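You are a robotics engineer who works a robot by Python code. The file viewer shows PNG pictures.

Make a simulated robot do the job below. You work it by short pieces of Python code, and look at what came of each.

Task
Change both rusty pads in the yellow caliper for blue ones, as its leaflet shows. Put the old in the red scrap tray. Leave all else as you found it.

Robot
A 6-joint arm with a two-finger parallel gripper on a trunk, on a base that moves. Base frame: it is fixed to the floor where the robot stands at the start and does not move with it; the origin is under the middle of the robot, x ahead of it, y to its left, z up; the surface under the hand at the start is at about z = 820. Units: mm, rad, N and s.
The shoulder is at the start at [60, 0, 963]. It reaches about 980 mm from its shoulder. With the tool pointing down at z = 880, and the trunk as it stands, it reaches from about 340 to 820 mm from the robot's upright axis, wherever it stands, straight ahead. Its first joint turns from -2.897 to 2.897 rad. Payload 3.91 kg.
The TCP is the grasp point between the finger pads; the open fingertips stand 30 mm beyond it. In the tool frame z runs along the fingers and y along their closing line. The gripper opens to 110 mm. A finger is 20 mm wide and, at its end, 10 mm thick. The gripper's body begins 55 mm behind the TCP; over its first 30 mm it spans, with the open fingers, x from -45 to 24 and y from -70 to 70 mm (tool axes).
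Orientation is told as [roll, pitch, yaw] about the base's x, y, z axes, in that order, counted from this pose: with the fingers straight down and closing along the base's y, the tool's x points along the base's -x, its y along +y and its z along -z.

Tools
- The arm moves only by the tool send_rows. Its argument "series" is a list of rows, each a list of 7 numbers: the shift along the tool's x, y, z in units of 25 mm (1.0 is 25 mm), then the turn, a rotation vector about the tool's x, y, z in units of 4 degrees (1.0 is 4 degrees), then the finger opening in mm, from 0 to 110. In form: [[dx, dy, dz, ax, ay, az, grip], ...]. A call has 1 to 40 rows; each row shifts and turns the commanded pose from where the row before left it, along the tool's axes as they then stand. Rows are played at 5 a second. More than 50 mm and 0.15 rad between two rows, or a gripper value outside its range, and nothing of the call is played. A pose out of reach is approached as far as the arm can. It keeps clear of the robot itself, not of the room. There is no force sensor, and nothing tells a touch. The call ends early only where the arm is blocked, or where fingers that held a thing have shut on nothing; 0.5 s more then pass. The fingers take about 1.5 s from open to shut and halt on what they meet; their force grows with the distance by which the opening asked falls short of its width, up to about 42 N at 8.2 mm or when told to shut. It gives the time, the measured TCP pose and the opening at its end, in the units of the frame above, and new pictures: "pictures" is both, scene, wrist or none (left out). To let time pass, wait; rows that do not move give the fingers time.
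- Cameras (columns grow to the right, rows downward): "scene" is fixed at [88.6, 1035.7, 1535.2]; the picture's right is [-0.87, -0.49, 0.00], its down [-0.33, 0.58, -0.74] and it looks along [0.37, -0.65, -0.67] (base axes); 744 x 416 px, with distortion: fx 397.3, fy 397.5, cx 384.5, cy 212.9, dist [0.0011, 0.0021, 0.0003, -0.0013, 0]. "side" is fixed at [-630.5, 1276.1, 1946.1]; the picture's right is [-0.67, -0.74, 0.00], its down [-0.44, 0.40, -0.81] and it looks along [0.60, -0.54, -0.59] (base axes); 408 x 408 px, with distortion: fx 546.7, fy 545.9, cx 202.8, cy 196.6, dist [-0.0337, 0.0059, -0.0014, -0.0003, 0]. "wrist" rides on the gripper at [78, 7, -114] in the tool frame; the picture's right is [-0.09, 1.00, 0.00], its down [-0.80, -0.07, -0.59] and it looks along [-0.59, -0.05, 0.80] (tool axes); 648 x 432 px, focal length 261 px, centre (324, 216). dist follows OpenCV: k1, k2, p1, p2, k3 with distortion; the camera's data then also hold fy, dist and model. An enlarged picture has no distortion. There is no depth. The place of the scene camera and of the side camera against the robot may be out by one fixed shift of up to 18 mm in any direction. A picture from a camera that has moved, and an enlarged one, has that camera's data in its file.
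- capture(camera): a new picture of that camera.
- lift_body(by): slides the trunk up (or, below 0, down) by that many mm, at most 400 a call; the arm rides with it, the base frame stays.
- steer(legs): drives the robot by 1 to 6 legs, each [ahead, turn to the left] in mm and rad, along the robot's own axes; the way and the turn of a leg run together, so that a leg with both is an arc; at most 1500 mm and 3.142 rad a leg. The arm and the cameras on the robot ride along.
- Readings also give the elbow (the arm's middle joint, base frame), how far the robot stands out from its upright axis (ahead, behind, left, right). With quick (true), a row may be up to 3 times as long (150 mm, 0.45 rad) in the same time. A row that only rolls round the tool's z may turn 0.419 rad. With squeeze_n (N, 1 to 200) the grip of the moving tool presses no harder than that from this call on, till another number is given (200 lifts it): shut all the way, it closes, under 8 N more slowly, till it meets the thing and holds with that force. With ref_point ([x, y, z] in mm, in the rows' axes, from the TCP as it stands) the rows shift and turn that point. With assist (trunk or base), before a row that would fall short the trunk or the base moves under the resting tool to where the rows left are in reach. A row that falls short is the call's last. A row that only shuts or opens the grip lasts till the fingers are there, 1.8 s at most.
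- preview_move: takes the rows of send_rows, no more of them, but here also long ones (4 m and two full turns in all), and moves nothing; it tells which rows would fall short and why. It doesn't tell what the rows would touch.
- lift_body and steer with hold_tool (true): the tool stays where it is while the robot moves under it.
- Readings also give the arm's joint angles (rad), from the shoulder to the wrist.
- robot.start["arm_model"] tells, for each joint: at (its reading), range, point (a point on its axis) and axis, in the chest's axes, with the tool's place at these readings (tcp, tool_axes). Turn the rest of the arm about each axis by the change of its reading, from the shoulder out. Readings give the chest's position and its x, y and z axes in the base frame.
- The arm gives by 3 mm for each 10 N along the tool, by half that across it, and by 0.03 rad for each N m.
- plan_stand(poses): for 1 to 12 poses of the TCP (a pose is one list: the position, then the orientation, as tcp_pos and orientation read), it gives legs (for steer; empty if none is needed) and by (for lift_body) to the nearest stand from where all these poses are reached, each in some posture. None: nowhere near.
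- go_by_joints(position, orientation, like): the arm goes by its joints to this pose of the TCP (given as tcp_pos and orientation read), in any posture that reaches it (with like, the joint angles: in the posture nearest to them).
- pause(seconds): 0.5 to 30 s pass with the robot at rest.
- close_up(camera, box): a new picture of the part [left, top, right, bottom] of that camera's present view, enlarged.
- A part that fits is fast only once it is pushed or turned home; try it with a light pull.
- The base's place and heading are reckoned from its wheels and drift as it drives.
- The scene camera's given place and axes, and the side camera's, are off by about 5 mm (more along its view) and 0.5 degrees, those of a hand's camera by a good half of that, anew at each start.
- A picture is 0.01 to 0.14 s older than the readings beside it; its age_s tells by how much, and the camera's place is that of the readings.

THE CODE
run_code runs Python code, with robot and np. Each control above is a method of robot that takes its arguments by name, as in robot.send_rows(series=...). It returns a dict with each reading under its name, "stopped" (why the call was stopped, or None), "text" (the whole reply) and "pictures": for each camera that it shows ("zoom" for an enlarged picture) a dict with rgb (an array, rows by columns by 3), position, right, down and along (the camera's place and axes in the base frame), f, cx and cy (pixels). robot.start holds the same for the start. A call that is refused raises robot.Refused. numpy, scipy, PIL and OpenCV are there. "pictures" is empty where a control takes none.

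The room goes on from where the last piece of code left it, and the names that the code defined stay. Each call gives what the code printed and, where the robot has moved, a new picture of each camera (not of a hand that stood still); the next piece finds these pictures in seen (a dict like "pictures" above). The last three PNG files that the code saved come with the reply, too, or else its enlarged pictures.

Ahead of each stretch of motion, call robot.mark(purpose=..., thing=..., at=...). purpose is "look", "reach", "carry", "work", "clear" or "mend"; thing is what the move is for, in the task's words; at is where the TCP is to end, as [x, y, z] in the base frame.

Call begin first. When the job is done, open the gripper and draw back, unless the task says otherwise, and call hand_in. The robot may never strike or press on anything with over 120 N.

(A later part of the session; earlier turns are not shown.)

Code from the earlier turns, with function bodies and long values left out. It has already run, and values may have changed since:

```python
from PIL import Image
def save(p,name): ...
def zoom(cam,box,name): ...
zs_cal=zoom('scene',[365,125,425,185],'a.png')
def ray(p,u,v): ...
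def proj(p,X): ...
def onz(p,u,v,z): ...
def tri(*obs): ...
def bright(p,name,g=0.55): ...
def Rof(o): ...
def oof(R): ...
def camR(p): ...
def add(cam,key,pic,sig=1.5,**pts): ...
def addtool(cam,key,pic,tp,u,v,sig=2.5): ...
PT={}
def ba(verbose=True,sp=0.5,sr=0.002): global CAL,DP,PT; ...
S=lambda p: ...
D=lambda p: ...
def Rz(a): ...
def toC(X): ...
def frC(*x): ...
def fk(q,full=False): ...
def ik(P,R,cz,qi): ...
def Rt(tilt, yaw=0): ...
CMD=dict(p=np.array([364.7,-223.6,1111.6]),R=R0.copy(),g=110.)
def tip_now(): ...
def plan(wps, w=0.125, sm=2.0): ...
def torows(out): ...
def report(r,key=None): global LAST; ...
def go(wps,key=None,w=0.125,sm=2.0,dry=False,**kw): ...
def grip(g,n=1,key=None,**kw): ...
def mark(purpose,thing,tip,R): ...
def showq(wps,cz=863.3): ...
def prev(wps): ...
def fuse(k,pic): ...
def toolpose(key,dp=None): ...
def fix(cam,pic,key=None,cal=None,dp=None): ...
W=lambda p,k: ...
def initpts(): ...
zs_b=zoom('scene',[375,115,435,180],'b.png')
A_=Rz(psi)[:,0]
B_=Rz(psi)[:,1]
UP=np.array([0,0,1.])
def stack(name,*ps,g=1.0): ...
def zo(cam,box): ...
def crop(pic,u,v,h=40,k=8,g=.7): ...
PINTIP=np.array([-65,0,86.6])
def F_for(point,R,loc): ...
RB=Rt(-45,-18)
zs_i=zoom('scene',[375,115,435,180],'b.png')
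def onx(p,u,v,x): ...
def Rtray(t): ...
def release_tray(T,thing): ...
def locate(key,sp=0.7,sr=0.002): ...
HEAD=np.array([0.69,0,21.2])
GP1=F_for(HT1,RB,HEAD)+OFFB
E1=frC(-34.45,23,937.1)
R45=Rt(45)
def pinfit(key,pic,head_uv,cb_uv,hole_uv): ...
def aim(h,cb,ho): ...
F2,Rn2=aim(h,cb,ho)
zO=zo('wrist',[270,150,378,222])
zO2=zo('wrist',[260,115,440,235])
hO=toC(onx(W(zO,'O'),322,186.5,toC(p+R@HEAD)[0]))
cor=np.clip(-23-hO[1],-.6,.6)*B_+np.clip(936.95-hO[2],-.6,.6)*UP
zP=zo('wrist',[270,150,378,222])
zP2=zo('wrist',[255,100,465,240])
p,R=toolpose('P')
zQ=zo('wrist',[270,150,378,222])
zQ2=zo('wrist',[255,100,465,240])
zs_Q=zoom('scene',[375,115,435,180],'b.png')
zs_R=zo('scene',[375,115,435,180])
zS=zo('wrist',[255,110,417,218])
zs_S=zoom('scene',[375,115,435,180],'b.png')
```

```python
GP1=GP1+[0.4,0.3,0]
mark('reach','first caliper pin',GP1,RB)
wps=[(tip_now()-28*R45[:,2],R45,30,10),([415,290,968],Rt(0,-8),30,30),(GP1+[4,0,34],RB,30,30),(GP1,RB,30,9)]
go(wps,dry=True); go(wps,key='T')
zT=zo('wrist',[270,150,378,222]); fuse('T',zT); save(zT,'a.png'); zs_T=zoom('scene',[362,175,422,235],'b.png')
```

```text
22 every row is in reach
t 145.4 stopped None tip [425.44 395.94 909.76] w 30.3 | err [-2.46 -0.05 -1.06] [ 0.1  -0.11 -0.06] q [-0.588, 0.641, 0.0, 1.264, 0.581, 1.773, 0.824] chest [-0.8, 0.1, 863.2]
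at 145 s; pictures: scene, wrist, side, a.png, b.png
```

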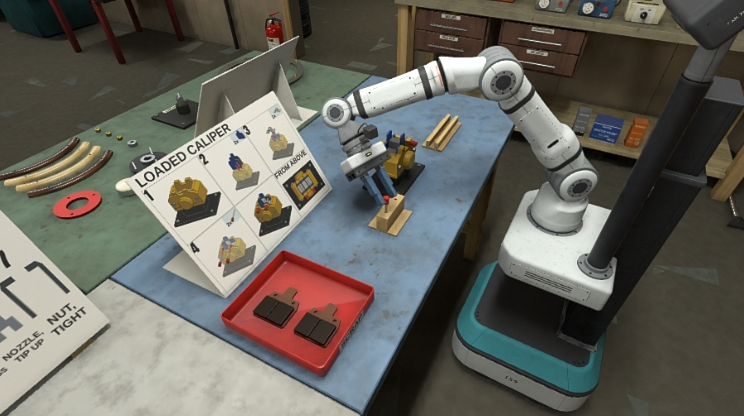

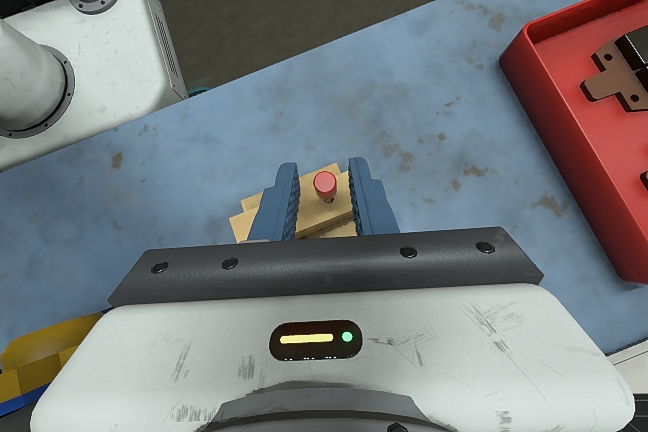

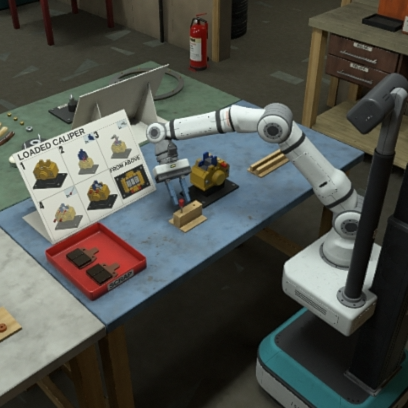

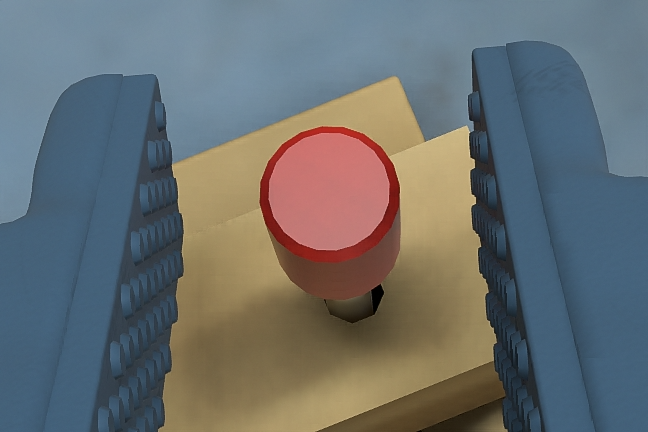

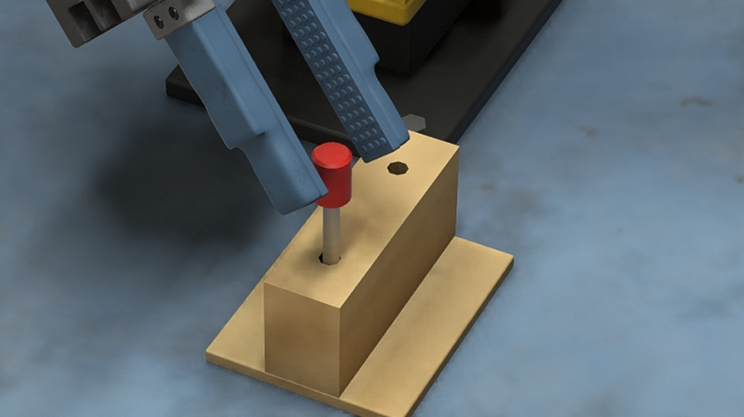

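```python
GP1=GP1+1.1*RB[:,1]
r=robot.send_rows(series=[[0,1.1/25,0,0,0,0,26],[0,0,0,0,0,0,0]]); CMD['p']=CMD['p']+1.1*RB[:,1]; CMD['g']=0; report(r); assert 10<r['width']<14.5
PRE1=F_for(E1-6*A_,R45,PINTIP)+np.array([0,-0.5,0.6])
mark('carry','first caliper pin',PRE1,R45)
wps=[(GP1+46*UP,RB,None,9),(GP1+62*UP,RB,None,12),([378,290,980],Rt(10,-5),None,30),(PRE1-9*A_,R45,None,28),(PRE1,R45,None,6)]
go(wps,dry=True); go(wps,key='U')
zU=zo('wrist',[270,150,378,222]); fuse('U',zU); zU2=zo('wrist',[225,125,387,233])
stack('a.png',zU,zU2,g=.7); zs_U=zoom('scene',[385,120,445,185],'b.png')
Image.fromarray(np.hstack([crop(zU,355,345,50,6),crop(zU,322,190,75,4)])).save('c.png')
```

```text
t 146.2 stopped None tip [425.54 396.04 909.46] w 12.1 | err [-2.66 -1.01 -1.36] [ 0.1  -0.11 -0.06] q [-0.588, 0.641, 0.0, 1.262, 0.581, 1.773, 0.824] chest [-0.9, 0.0, 863.2]
23 every row is in reach
t 151.0 stopped None tip [383.38 216.47 932.77] w 12.1 | err [-0.31 -1.2   1.13] [-0.05  0.31 -0.04] q [-0.927, -0.278, 0.0, 2.393, -0.963, 0.728, 1.541] chest [-0.9, 0.1, 863.2]
at 151 s; pictures: scene, wrist, side, a.png, b.png, c.png
```

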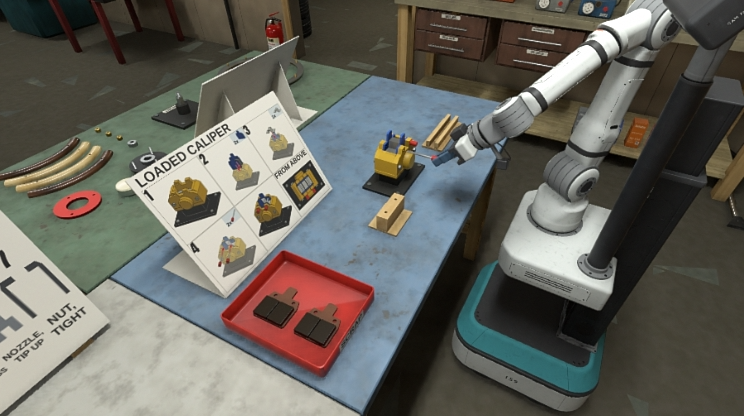

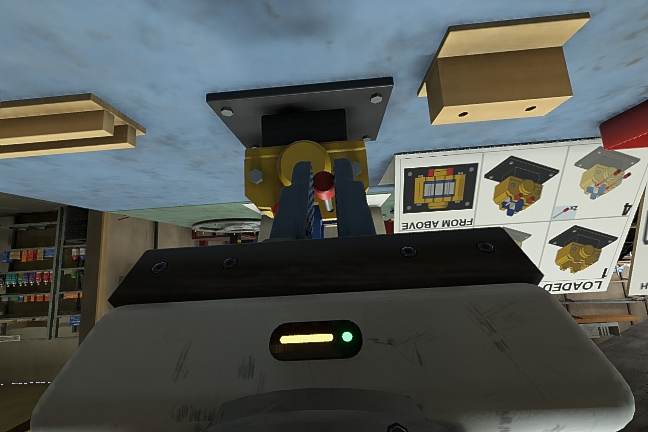

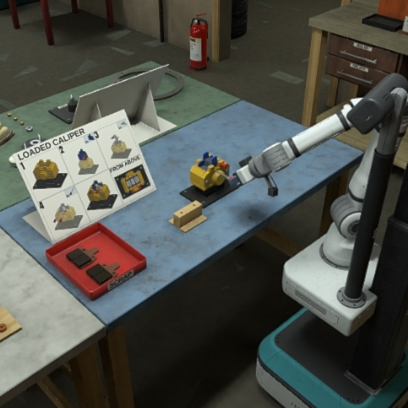

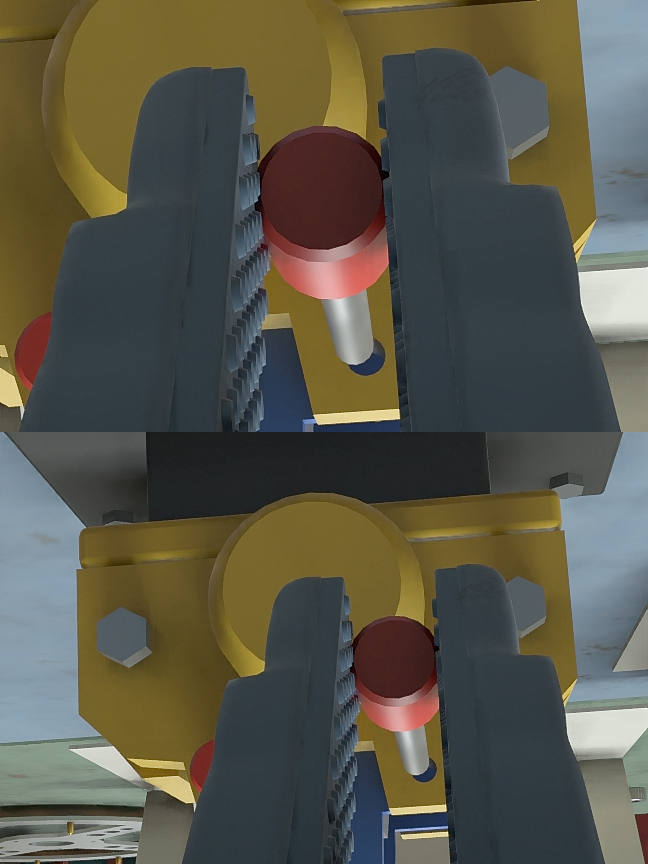

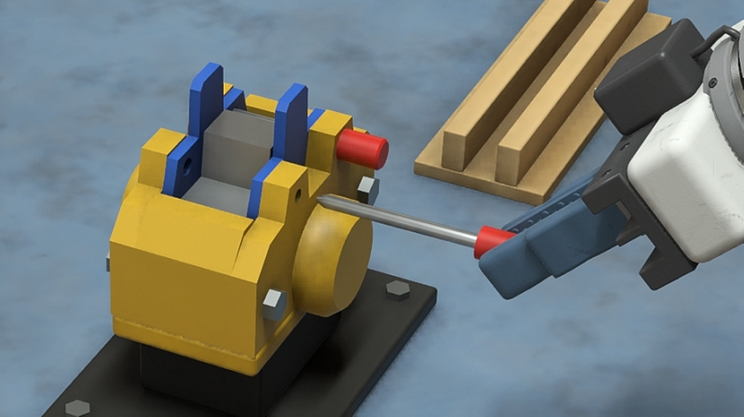

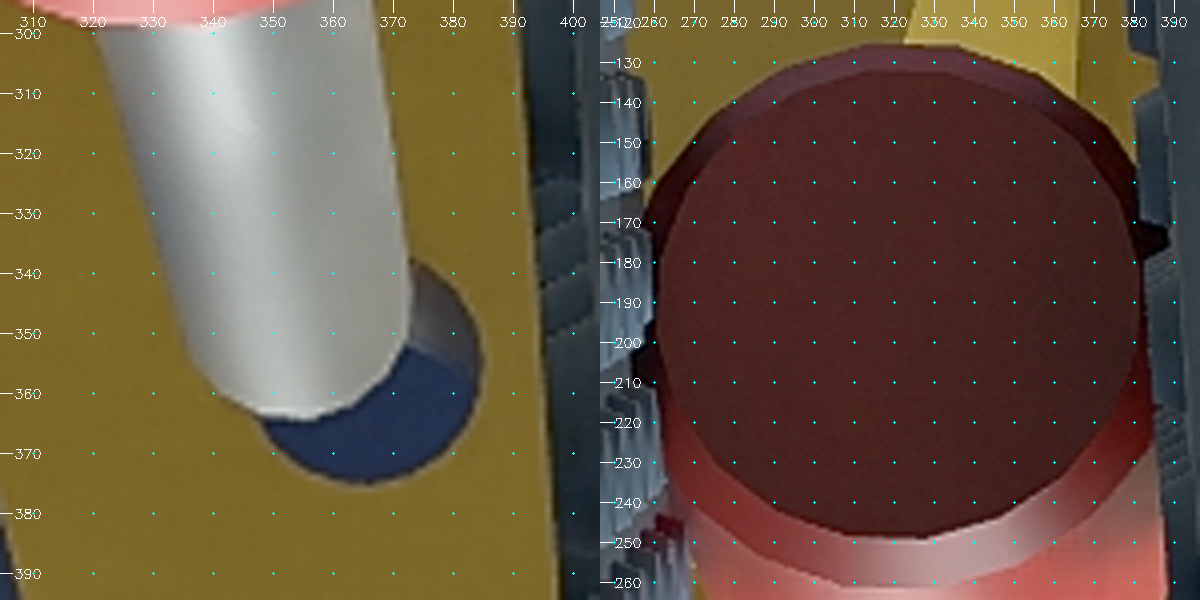

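```python
add('wrist','U',zU,eh1=(365.2,355.5),e1a=(313,414),c1=(596,219)); add('wrist','U',zU2,fb2=(121.5,202),c2=(79,282)); locate('U')
h,cb,ho=pinfit('U',zU,(321.5,190),(353.5,345),(365.2,355.5)); assert np.abs((ho-cb)[1:]).max()<2.5
F1,Rn1=aim(h,cb,ho); TRV=-53.3-h[0]; print(TRV)
mark('work','first caliper pin',F1+TRV*A_,Rn1)
go([(F1+2.5*A_,Rn1,None,2.5),(F1+28*A_,Rn1,None,4),(F1+54*A_,Rn1,None,7)],key='V',sm=1.5)
zV=zo('wrist',[270,150,378,222]); fuse('V',zV); zV2=zo('wrist',[205,115,385,235])
stack('a.png',zV,zV2,g=.7); zs_V=zoom('scene',[375,115,435,180],'b.png'); zd_V=zoom('side',[180,135,248,203],'c.png')
```

```text
U F [-127.82   21.62  931.72] cmd [-126.45   22.5   931.76] rot [-0.05  0.4   0.  ] rms 0.41
head [-134.49   21.53  938.13] cone base [-46.79  21.39 937.29] hole [-34.45  22.84 936.81] d [12.34  1.45 -0.47]
pitch 0.5529199289715323 yaw 0.09189524843345749
81.19271142685149
t 154.0 stopped None tip [433.54 220.27 930.73] w 12.1 | err [-4.17 -0.64  0.29] [-0.09  0.17 -0.41] q [-0.805, -0.176, 0.0, 2.32, -1.007, 0.628, 1.504] chest [-0.9, -0.5, 863.7]
at 154 s; pictures: scene, wrist, side, a.png, b.png, c.png
```

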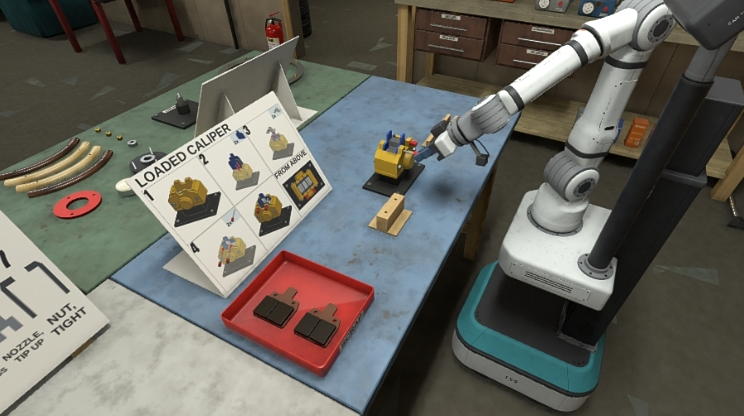

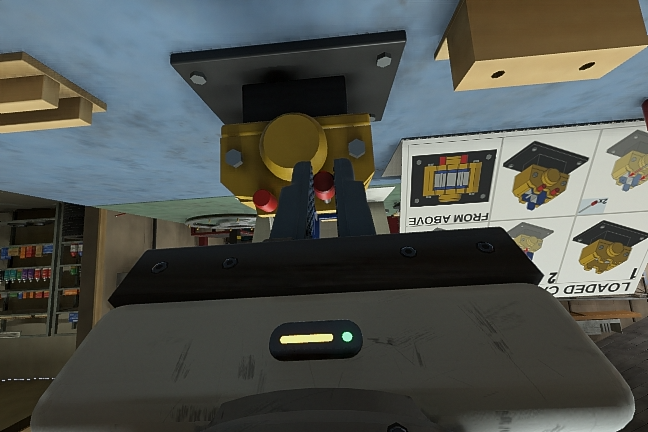

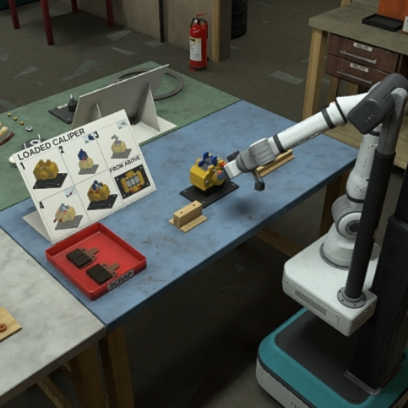

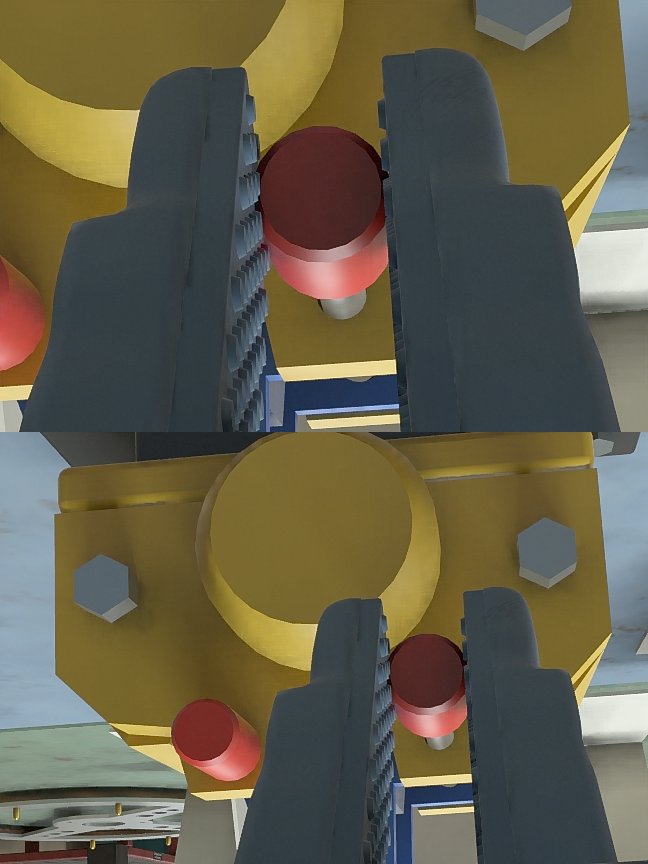

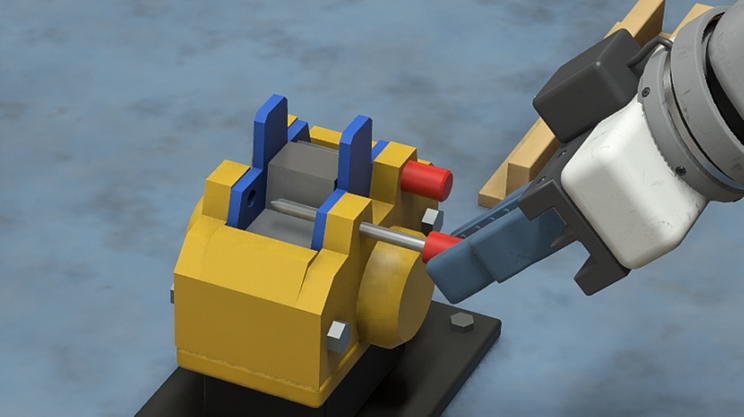

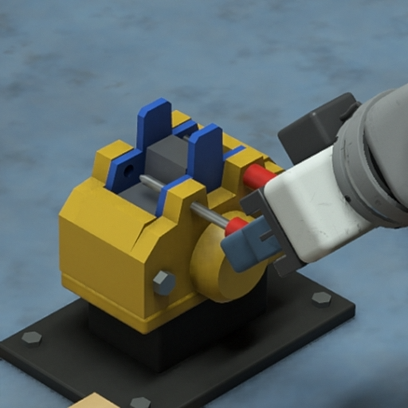

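```python
add('wrist','V',zV2,fb1=(547,116),fb2=(101.5,152),c1=(611,200),c2=(55,242),pin2=(202,300)); add('wrist','V',zV,e1a=(278,368),c1=(629,125)); locate('V')
p,R=toolpose('V'); hV=toC(onx(W(zV,'V'),321.5,190,toC(p+R@HEAD)[0])); print(hV)
cor1=np.clip(22.85-hV[1],-.6,.6)*B_+np.clip(936.95-hV[2],-.6,.6)*UP; print(cor1)
go([(F1+59*A_+cor1,Rn1,None,4),(F1+80*A_+cor1,Rn1,None,4),(F1+88.5*A_+cor1,Rn1,None,2.5)],key='W',sm=1.5)
zW=zo('wrist',[270,150,378,222]); fuse('W',zW); bright(zW,'a.png',.7); zs_W=zoom('scene',[375,115,435,180],'b.png')
Image.fromarray(np.hstack([crop(zs_b,365,225,40,7),crop(zs_W,365,225,40,7)])).save('c.png')
```

```text
V F [-77.14  23.41 930.03] cmd [-72.4   23.82 930.51] rot [-0.17  0.18 -0.32] rms 0.47
[-83.89  23.36 936.36]
[ 0.02 -0.51  0.59]
t 156.5 stopped None tip [464.72 220.71 930.31] w 12.1 | err [-7.47 -1.14 -0.71] [-0.13  0.23  0.01] q [-0.731, -0.117, 0.0, 2.264, -0.995, 0.572, 1.442] chest [-0.9, -0.2, 863.3]
at 157 s; pictures: scene, wrist, side, a.png, b.png, c.png
```

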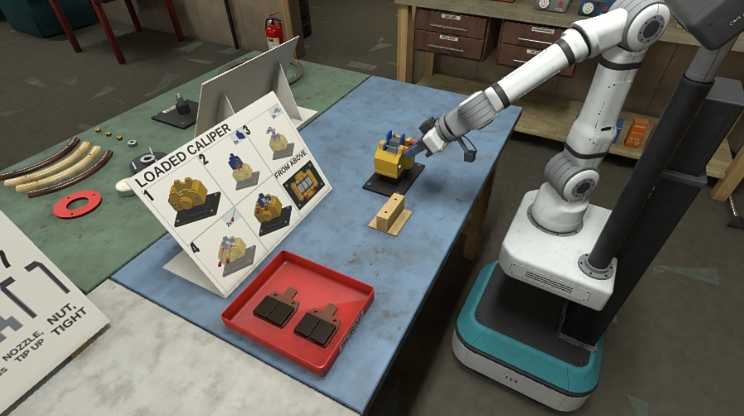

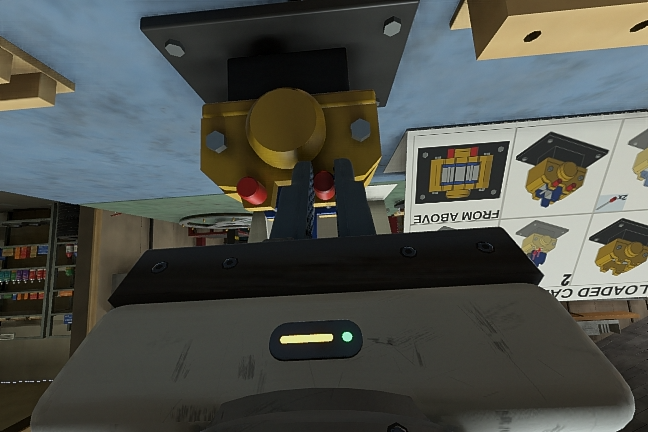

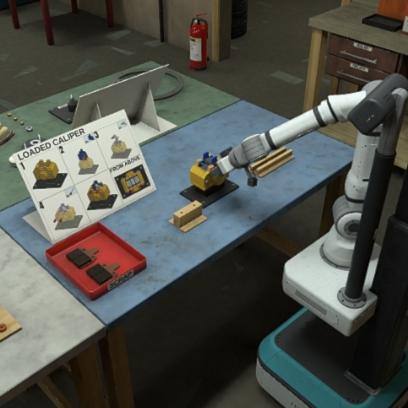

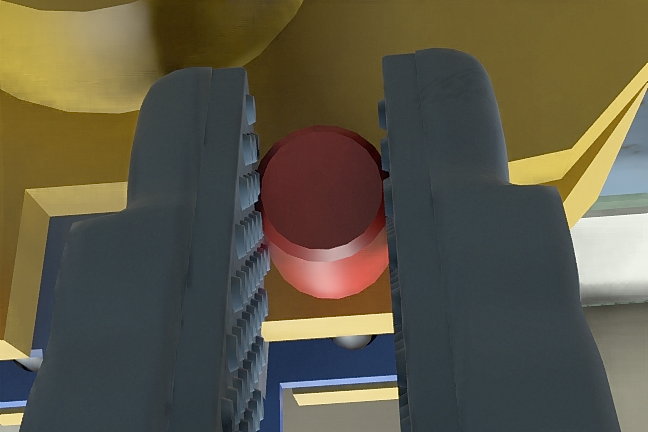

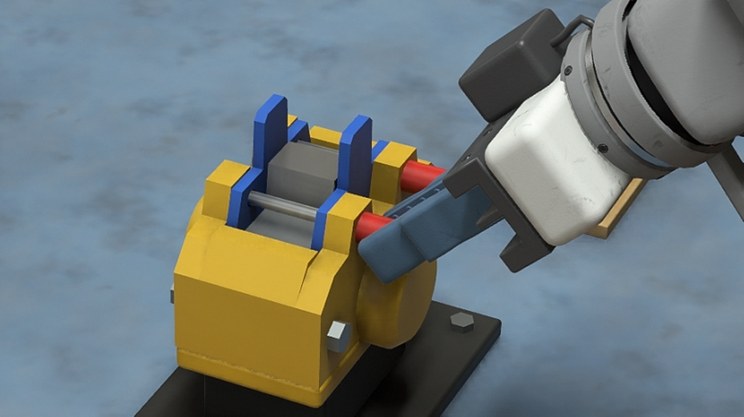

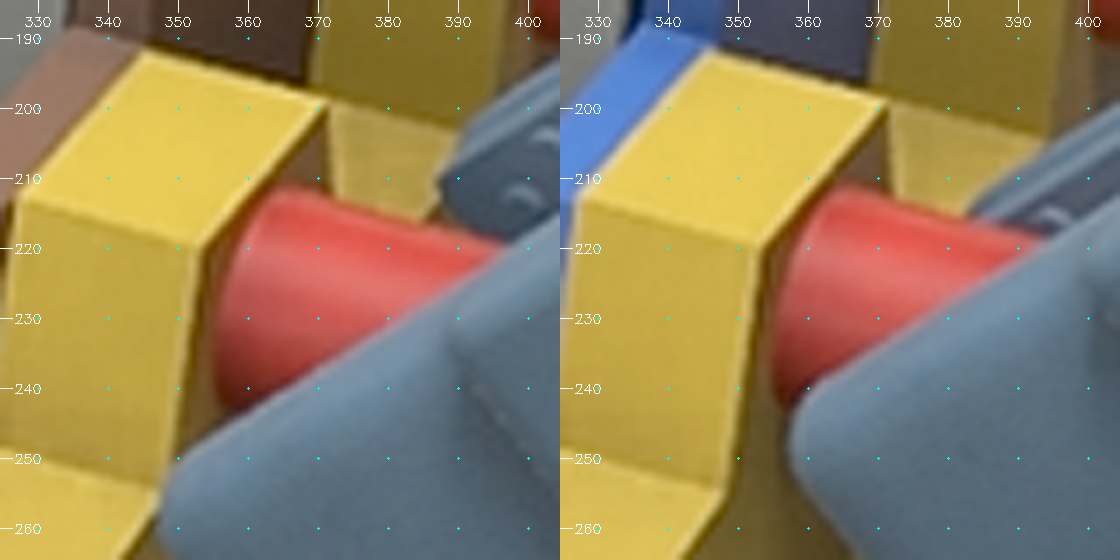

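```python
go([(F1+80.7*A_+cor1,Rn1,None,3)],sm=1)
zs_X=zo('scene',[375,115,435,180])
END=frC(-105,23,1030); RE=Rt(25)
mark('clear','first caliper pin',END,RE)
grip(32); zs_Y=zo('scene',[375,115,435,180])
def redge(z):
    im=z['rgb'][226:232,345:380].astype(float).mean(0); k=(im[:,0]-im[:,1])/(im[:,0]+1); return 345+int(np.argmax(k>0.45))
e=[redge(z) for z in (zs_b,zs_W,zs_X,zs_Y)]; print(e); assert e[3]-e[0]<=1
wps=[(tip_now()-30*R45[:,2],R45,32,10),(END,RE,70,25)]
go(wps,dry=True); go(wps,key='Z')
zZ=zo('wrist',[225,60,390,170]); bright(zZ,'a.png',.8)
zs_Z=zo('scene',[365,125,425,185]); stack('b.png',zs_cal,zs_Z)
now=robot.capture(camera='scene')['pictures']['scene']; stack('c.png',robot.start['pictures']['scene'],now)
```

```text
t 157.5 stopped None tip [464.7  220.85 930.09] w 12.1 | err [ 0.23 -0.64 -1.01] [-0.12 -0.   -0.16] q [-0.74, -0.122, 0.0, 2.269, -1.012, 0.579, 1.464] chest [0.5, 0.1, 863.0]
t 158.3 stopped None tip [462.44 222.48 931.63] w 32.1 | err [-2.07  0.86  0.49] [-0.12 -0.12  0.18] q [-0.742, -0.126, 0.0, 2.272, -1.012, 0.576, 1.461] chest [0.1, 0.2, 863.0]
[354, 355, 355, 355]
9 every row is in reach
t 160.6 stopped None tip [ 404.64  217.36 1031.34] w 69.8 | err [-0.66 -1.64  1.31] [-0.15 -0.16  0.21] q [-0.721, -0.209, 0.0, 1.934, -0.307, 1.089, 0.777] chest [0.1, 0.2, 863.0]
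at 161 s; pictures: scene, wrist, side, a.png, b.png, c.png
```

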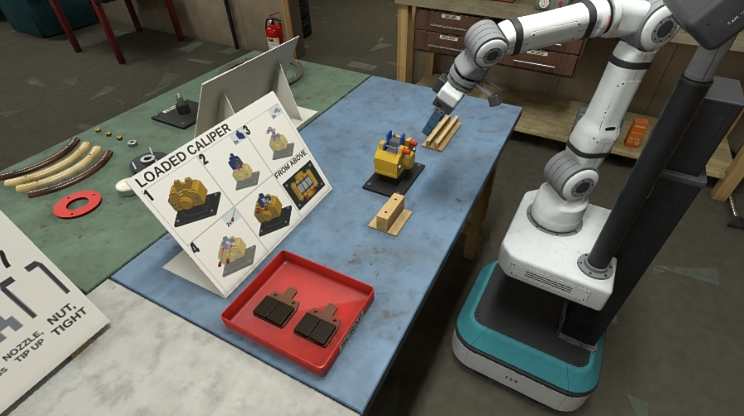

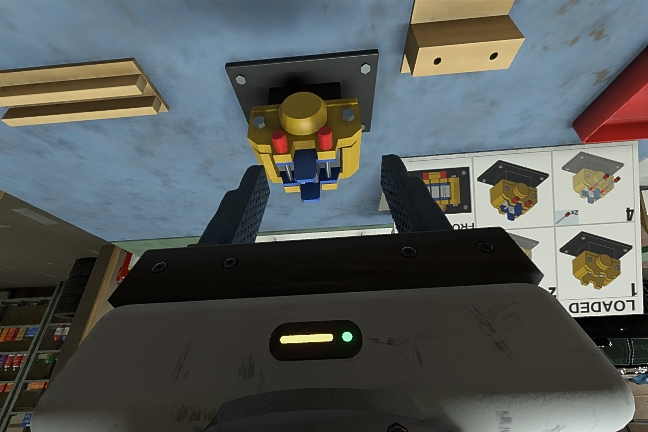

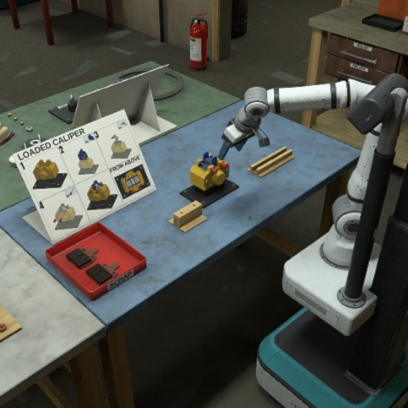

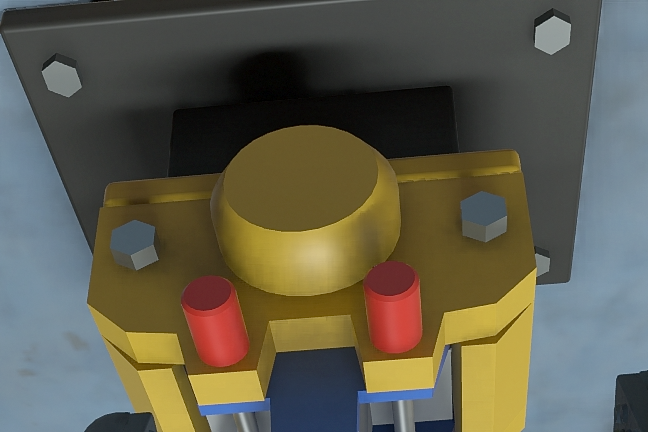

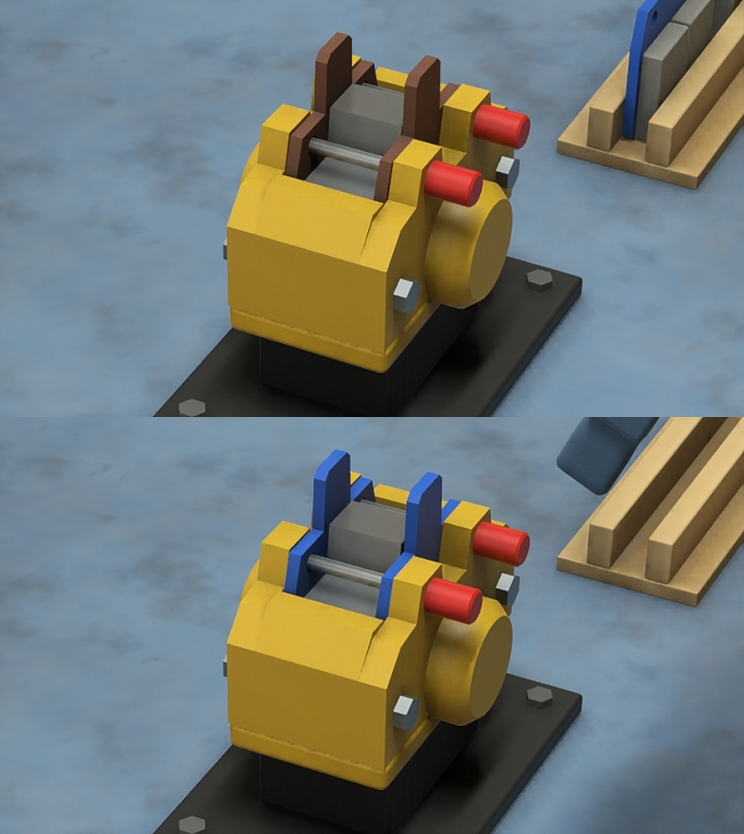

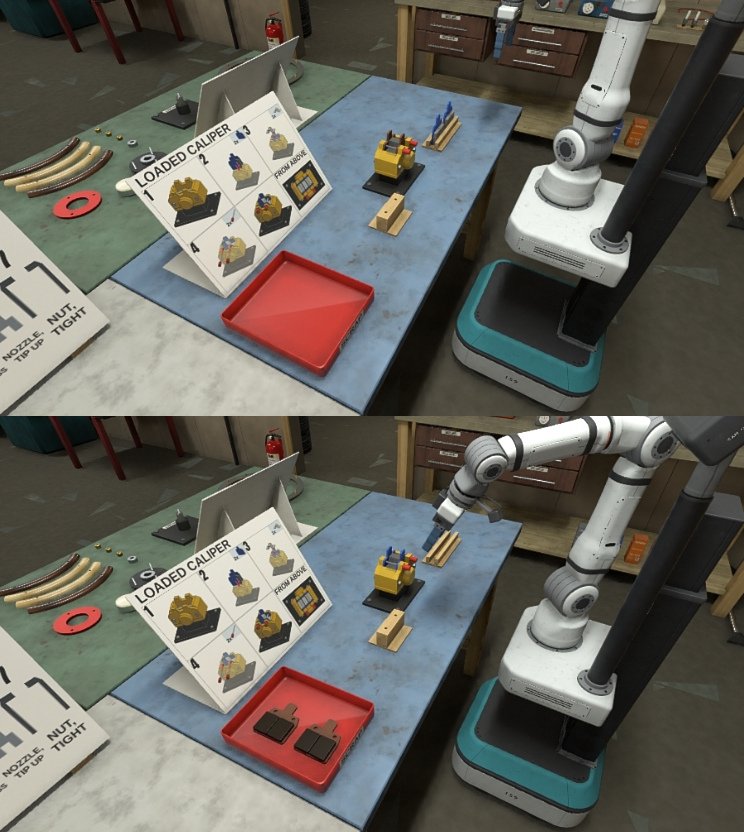

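Request:
hand_in()

```text
Handed in.
```

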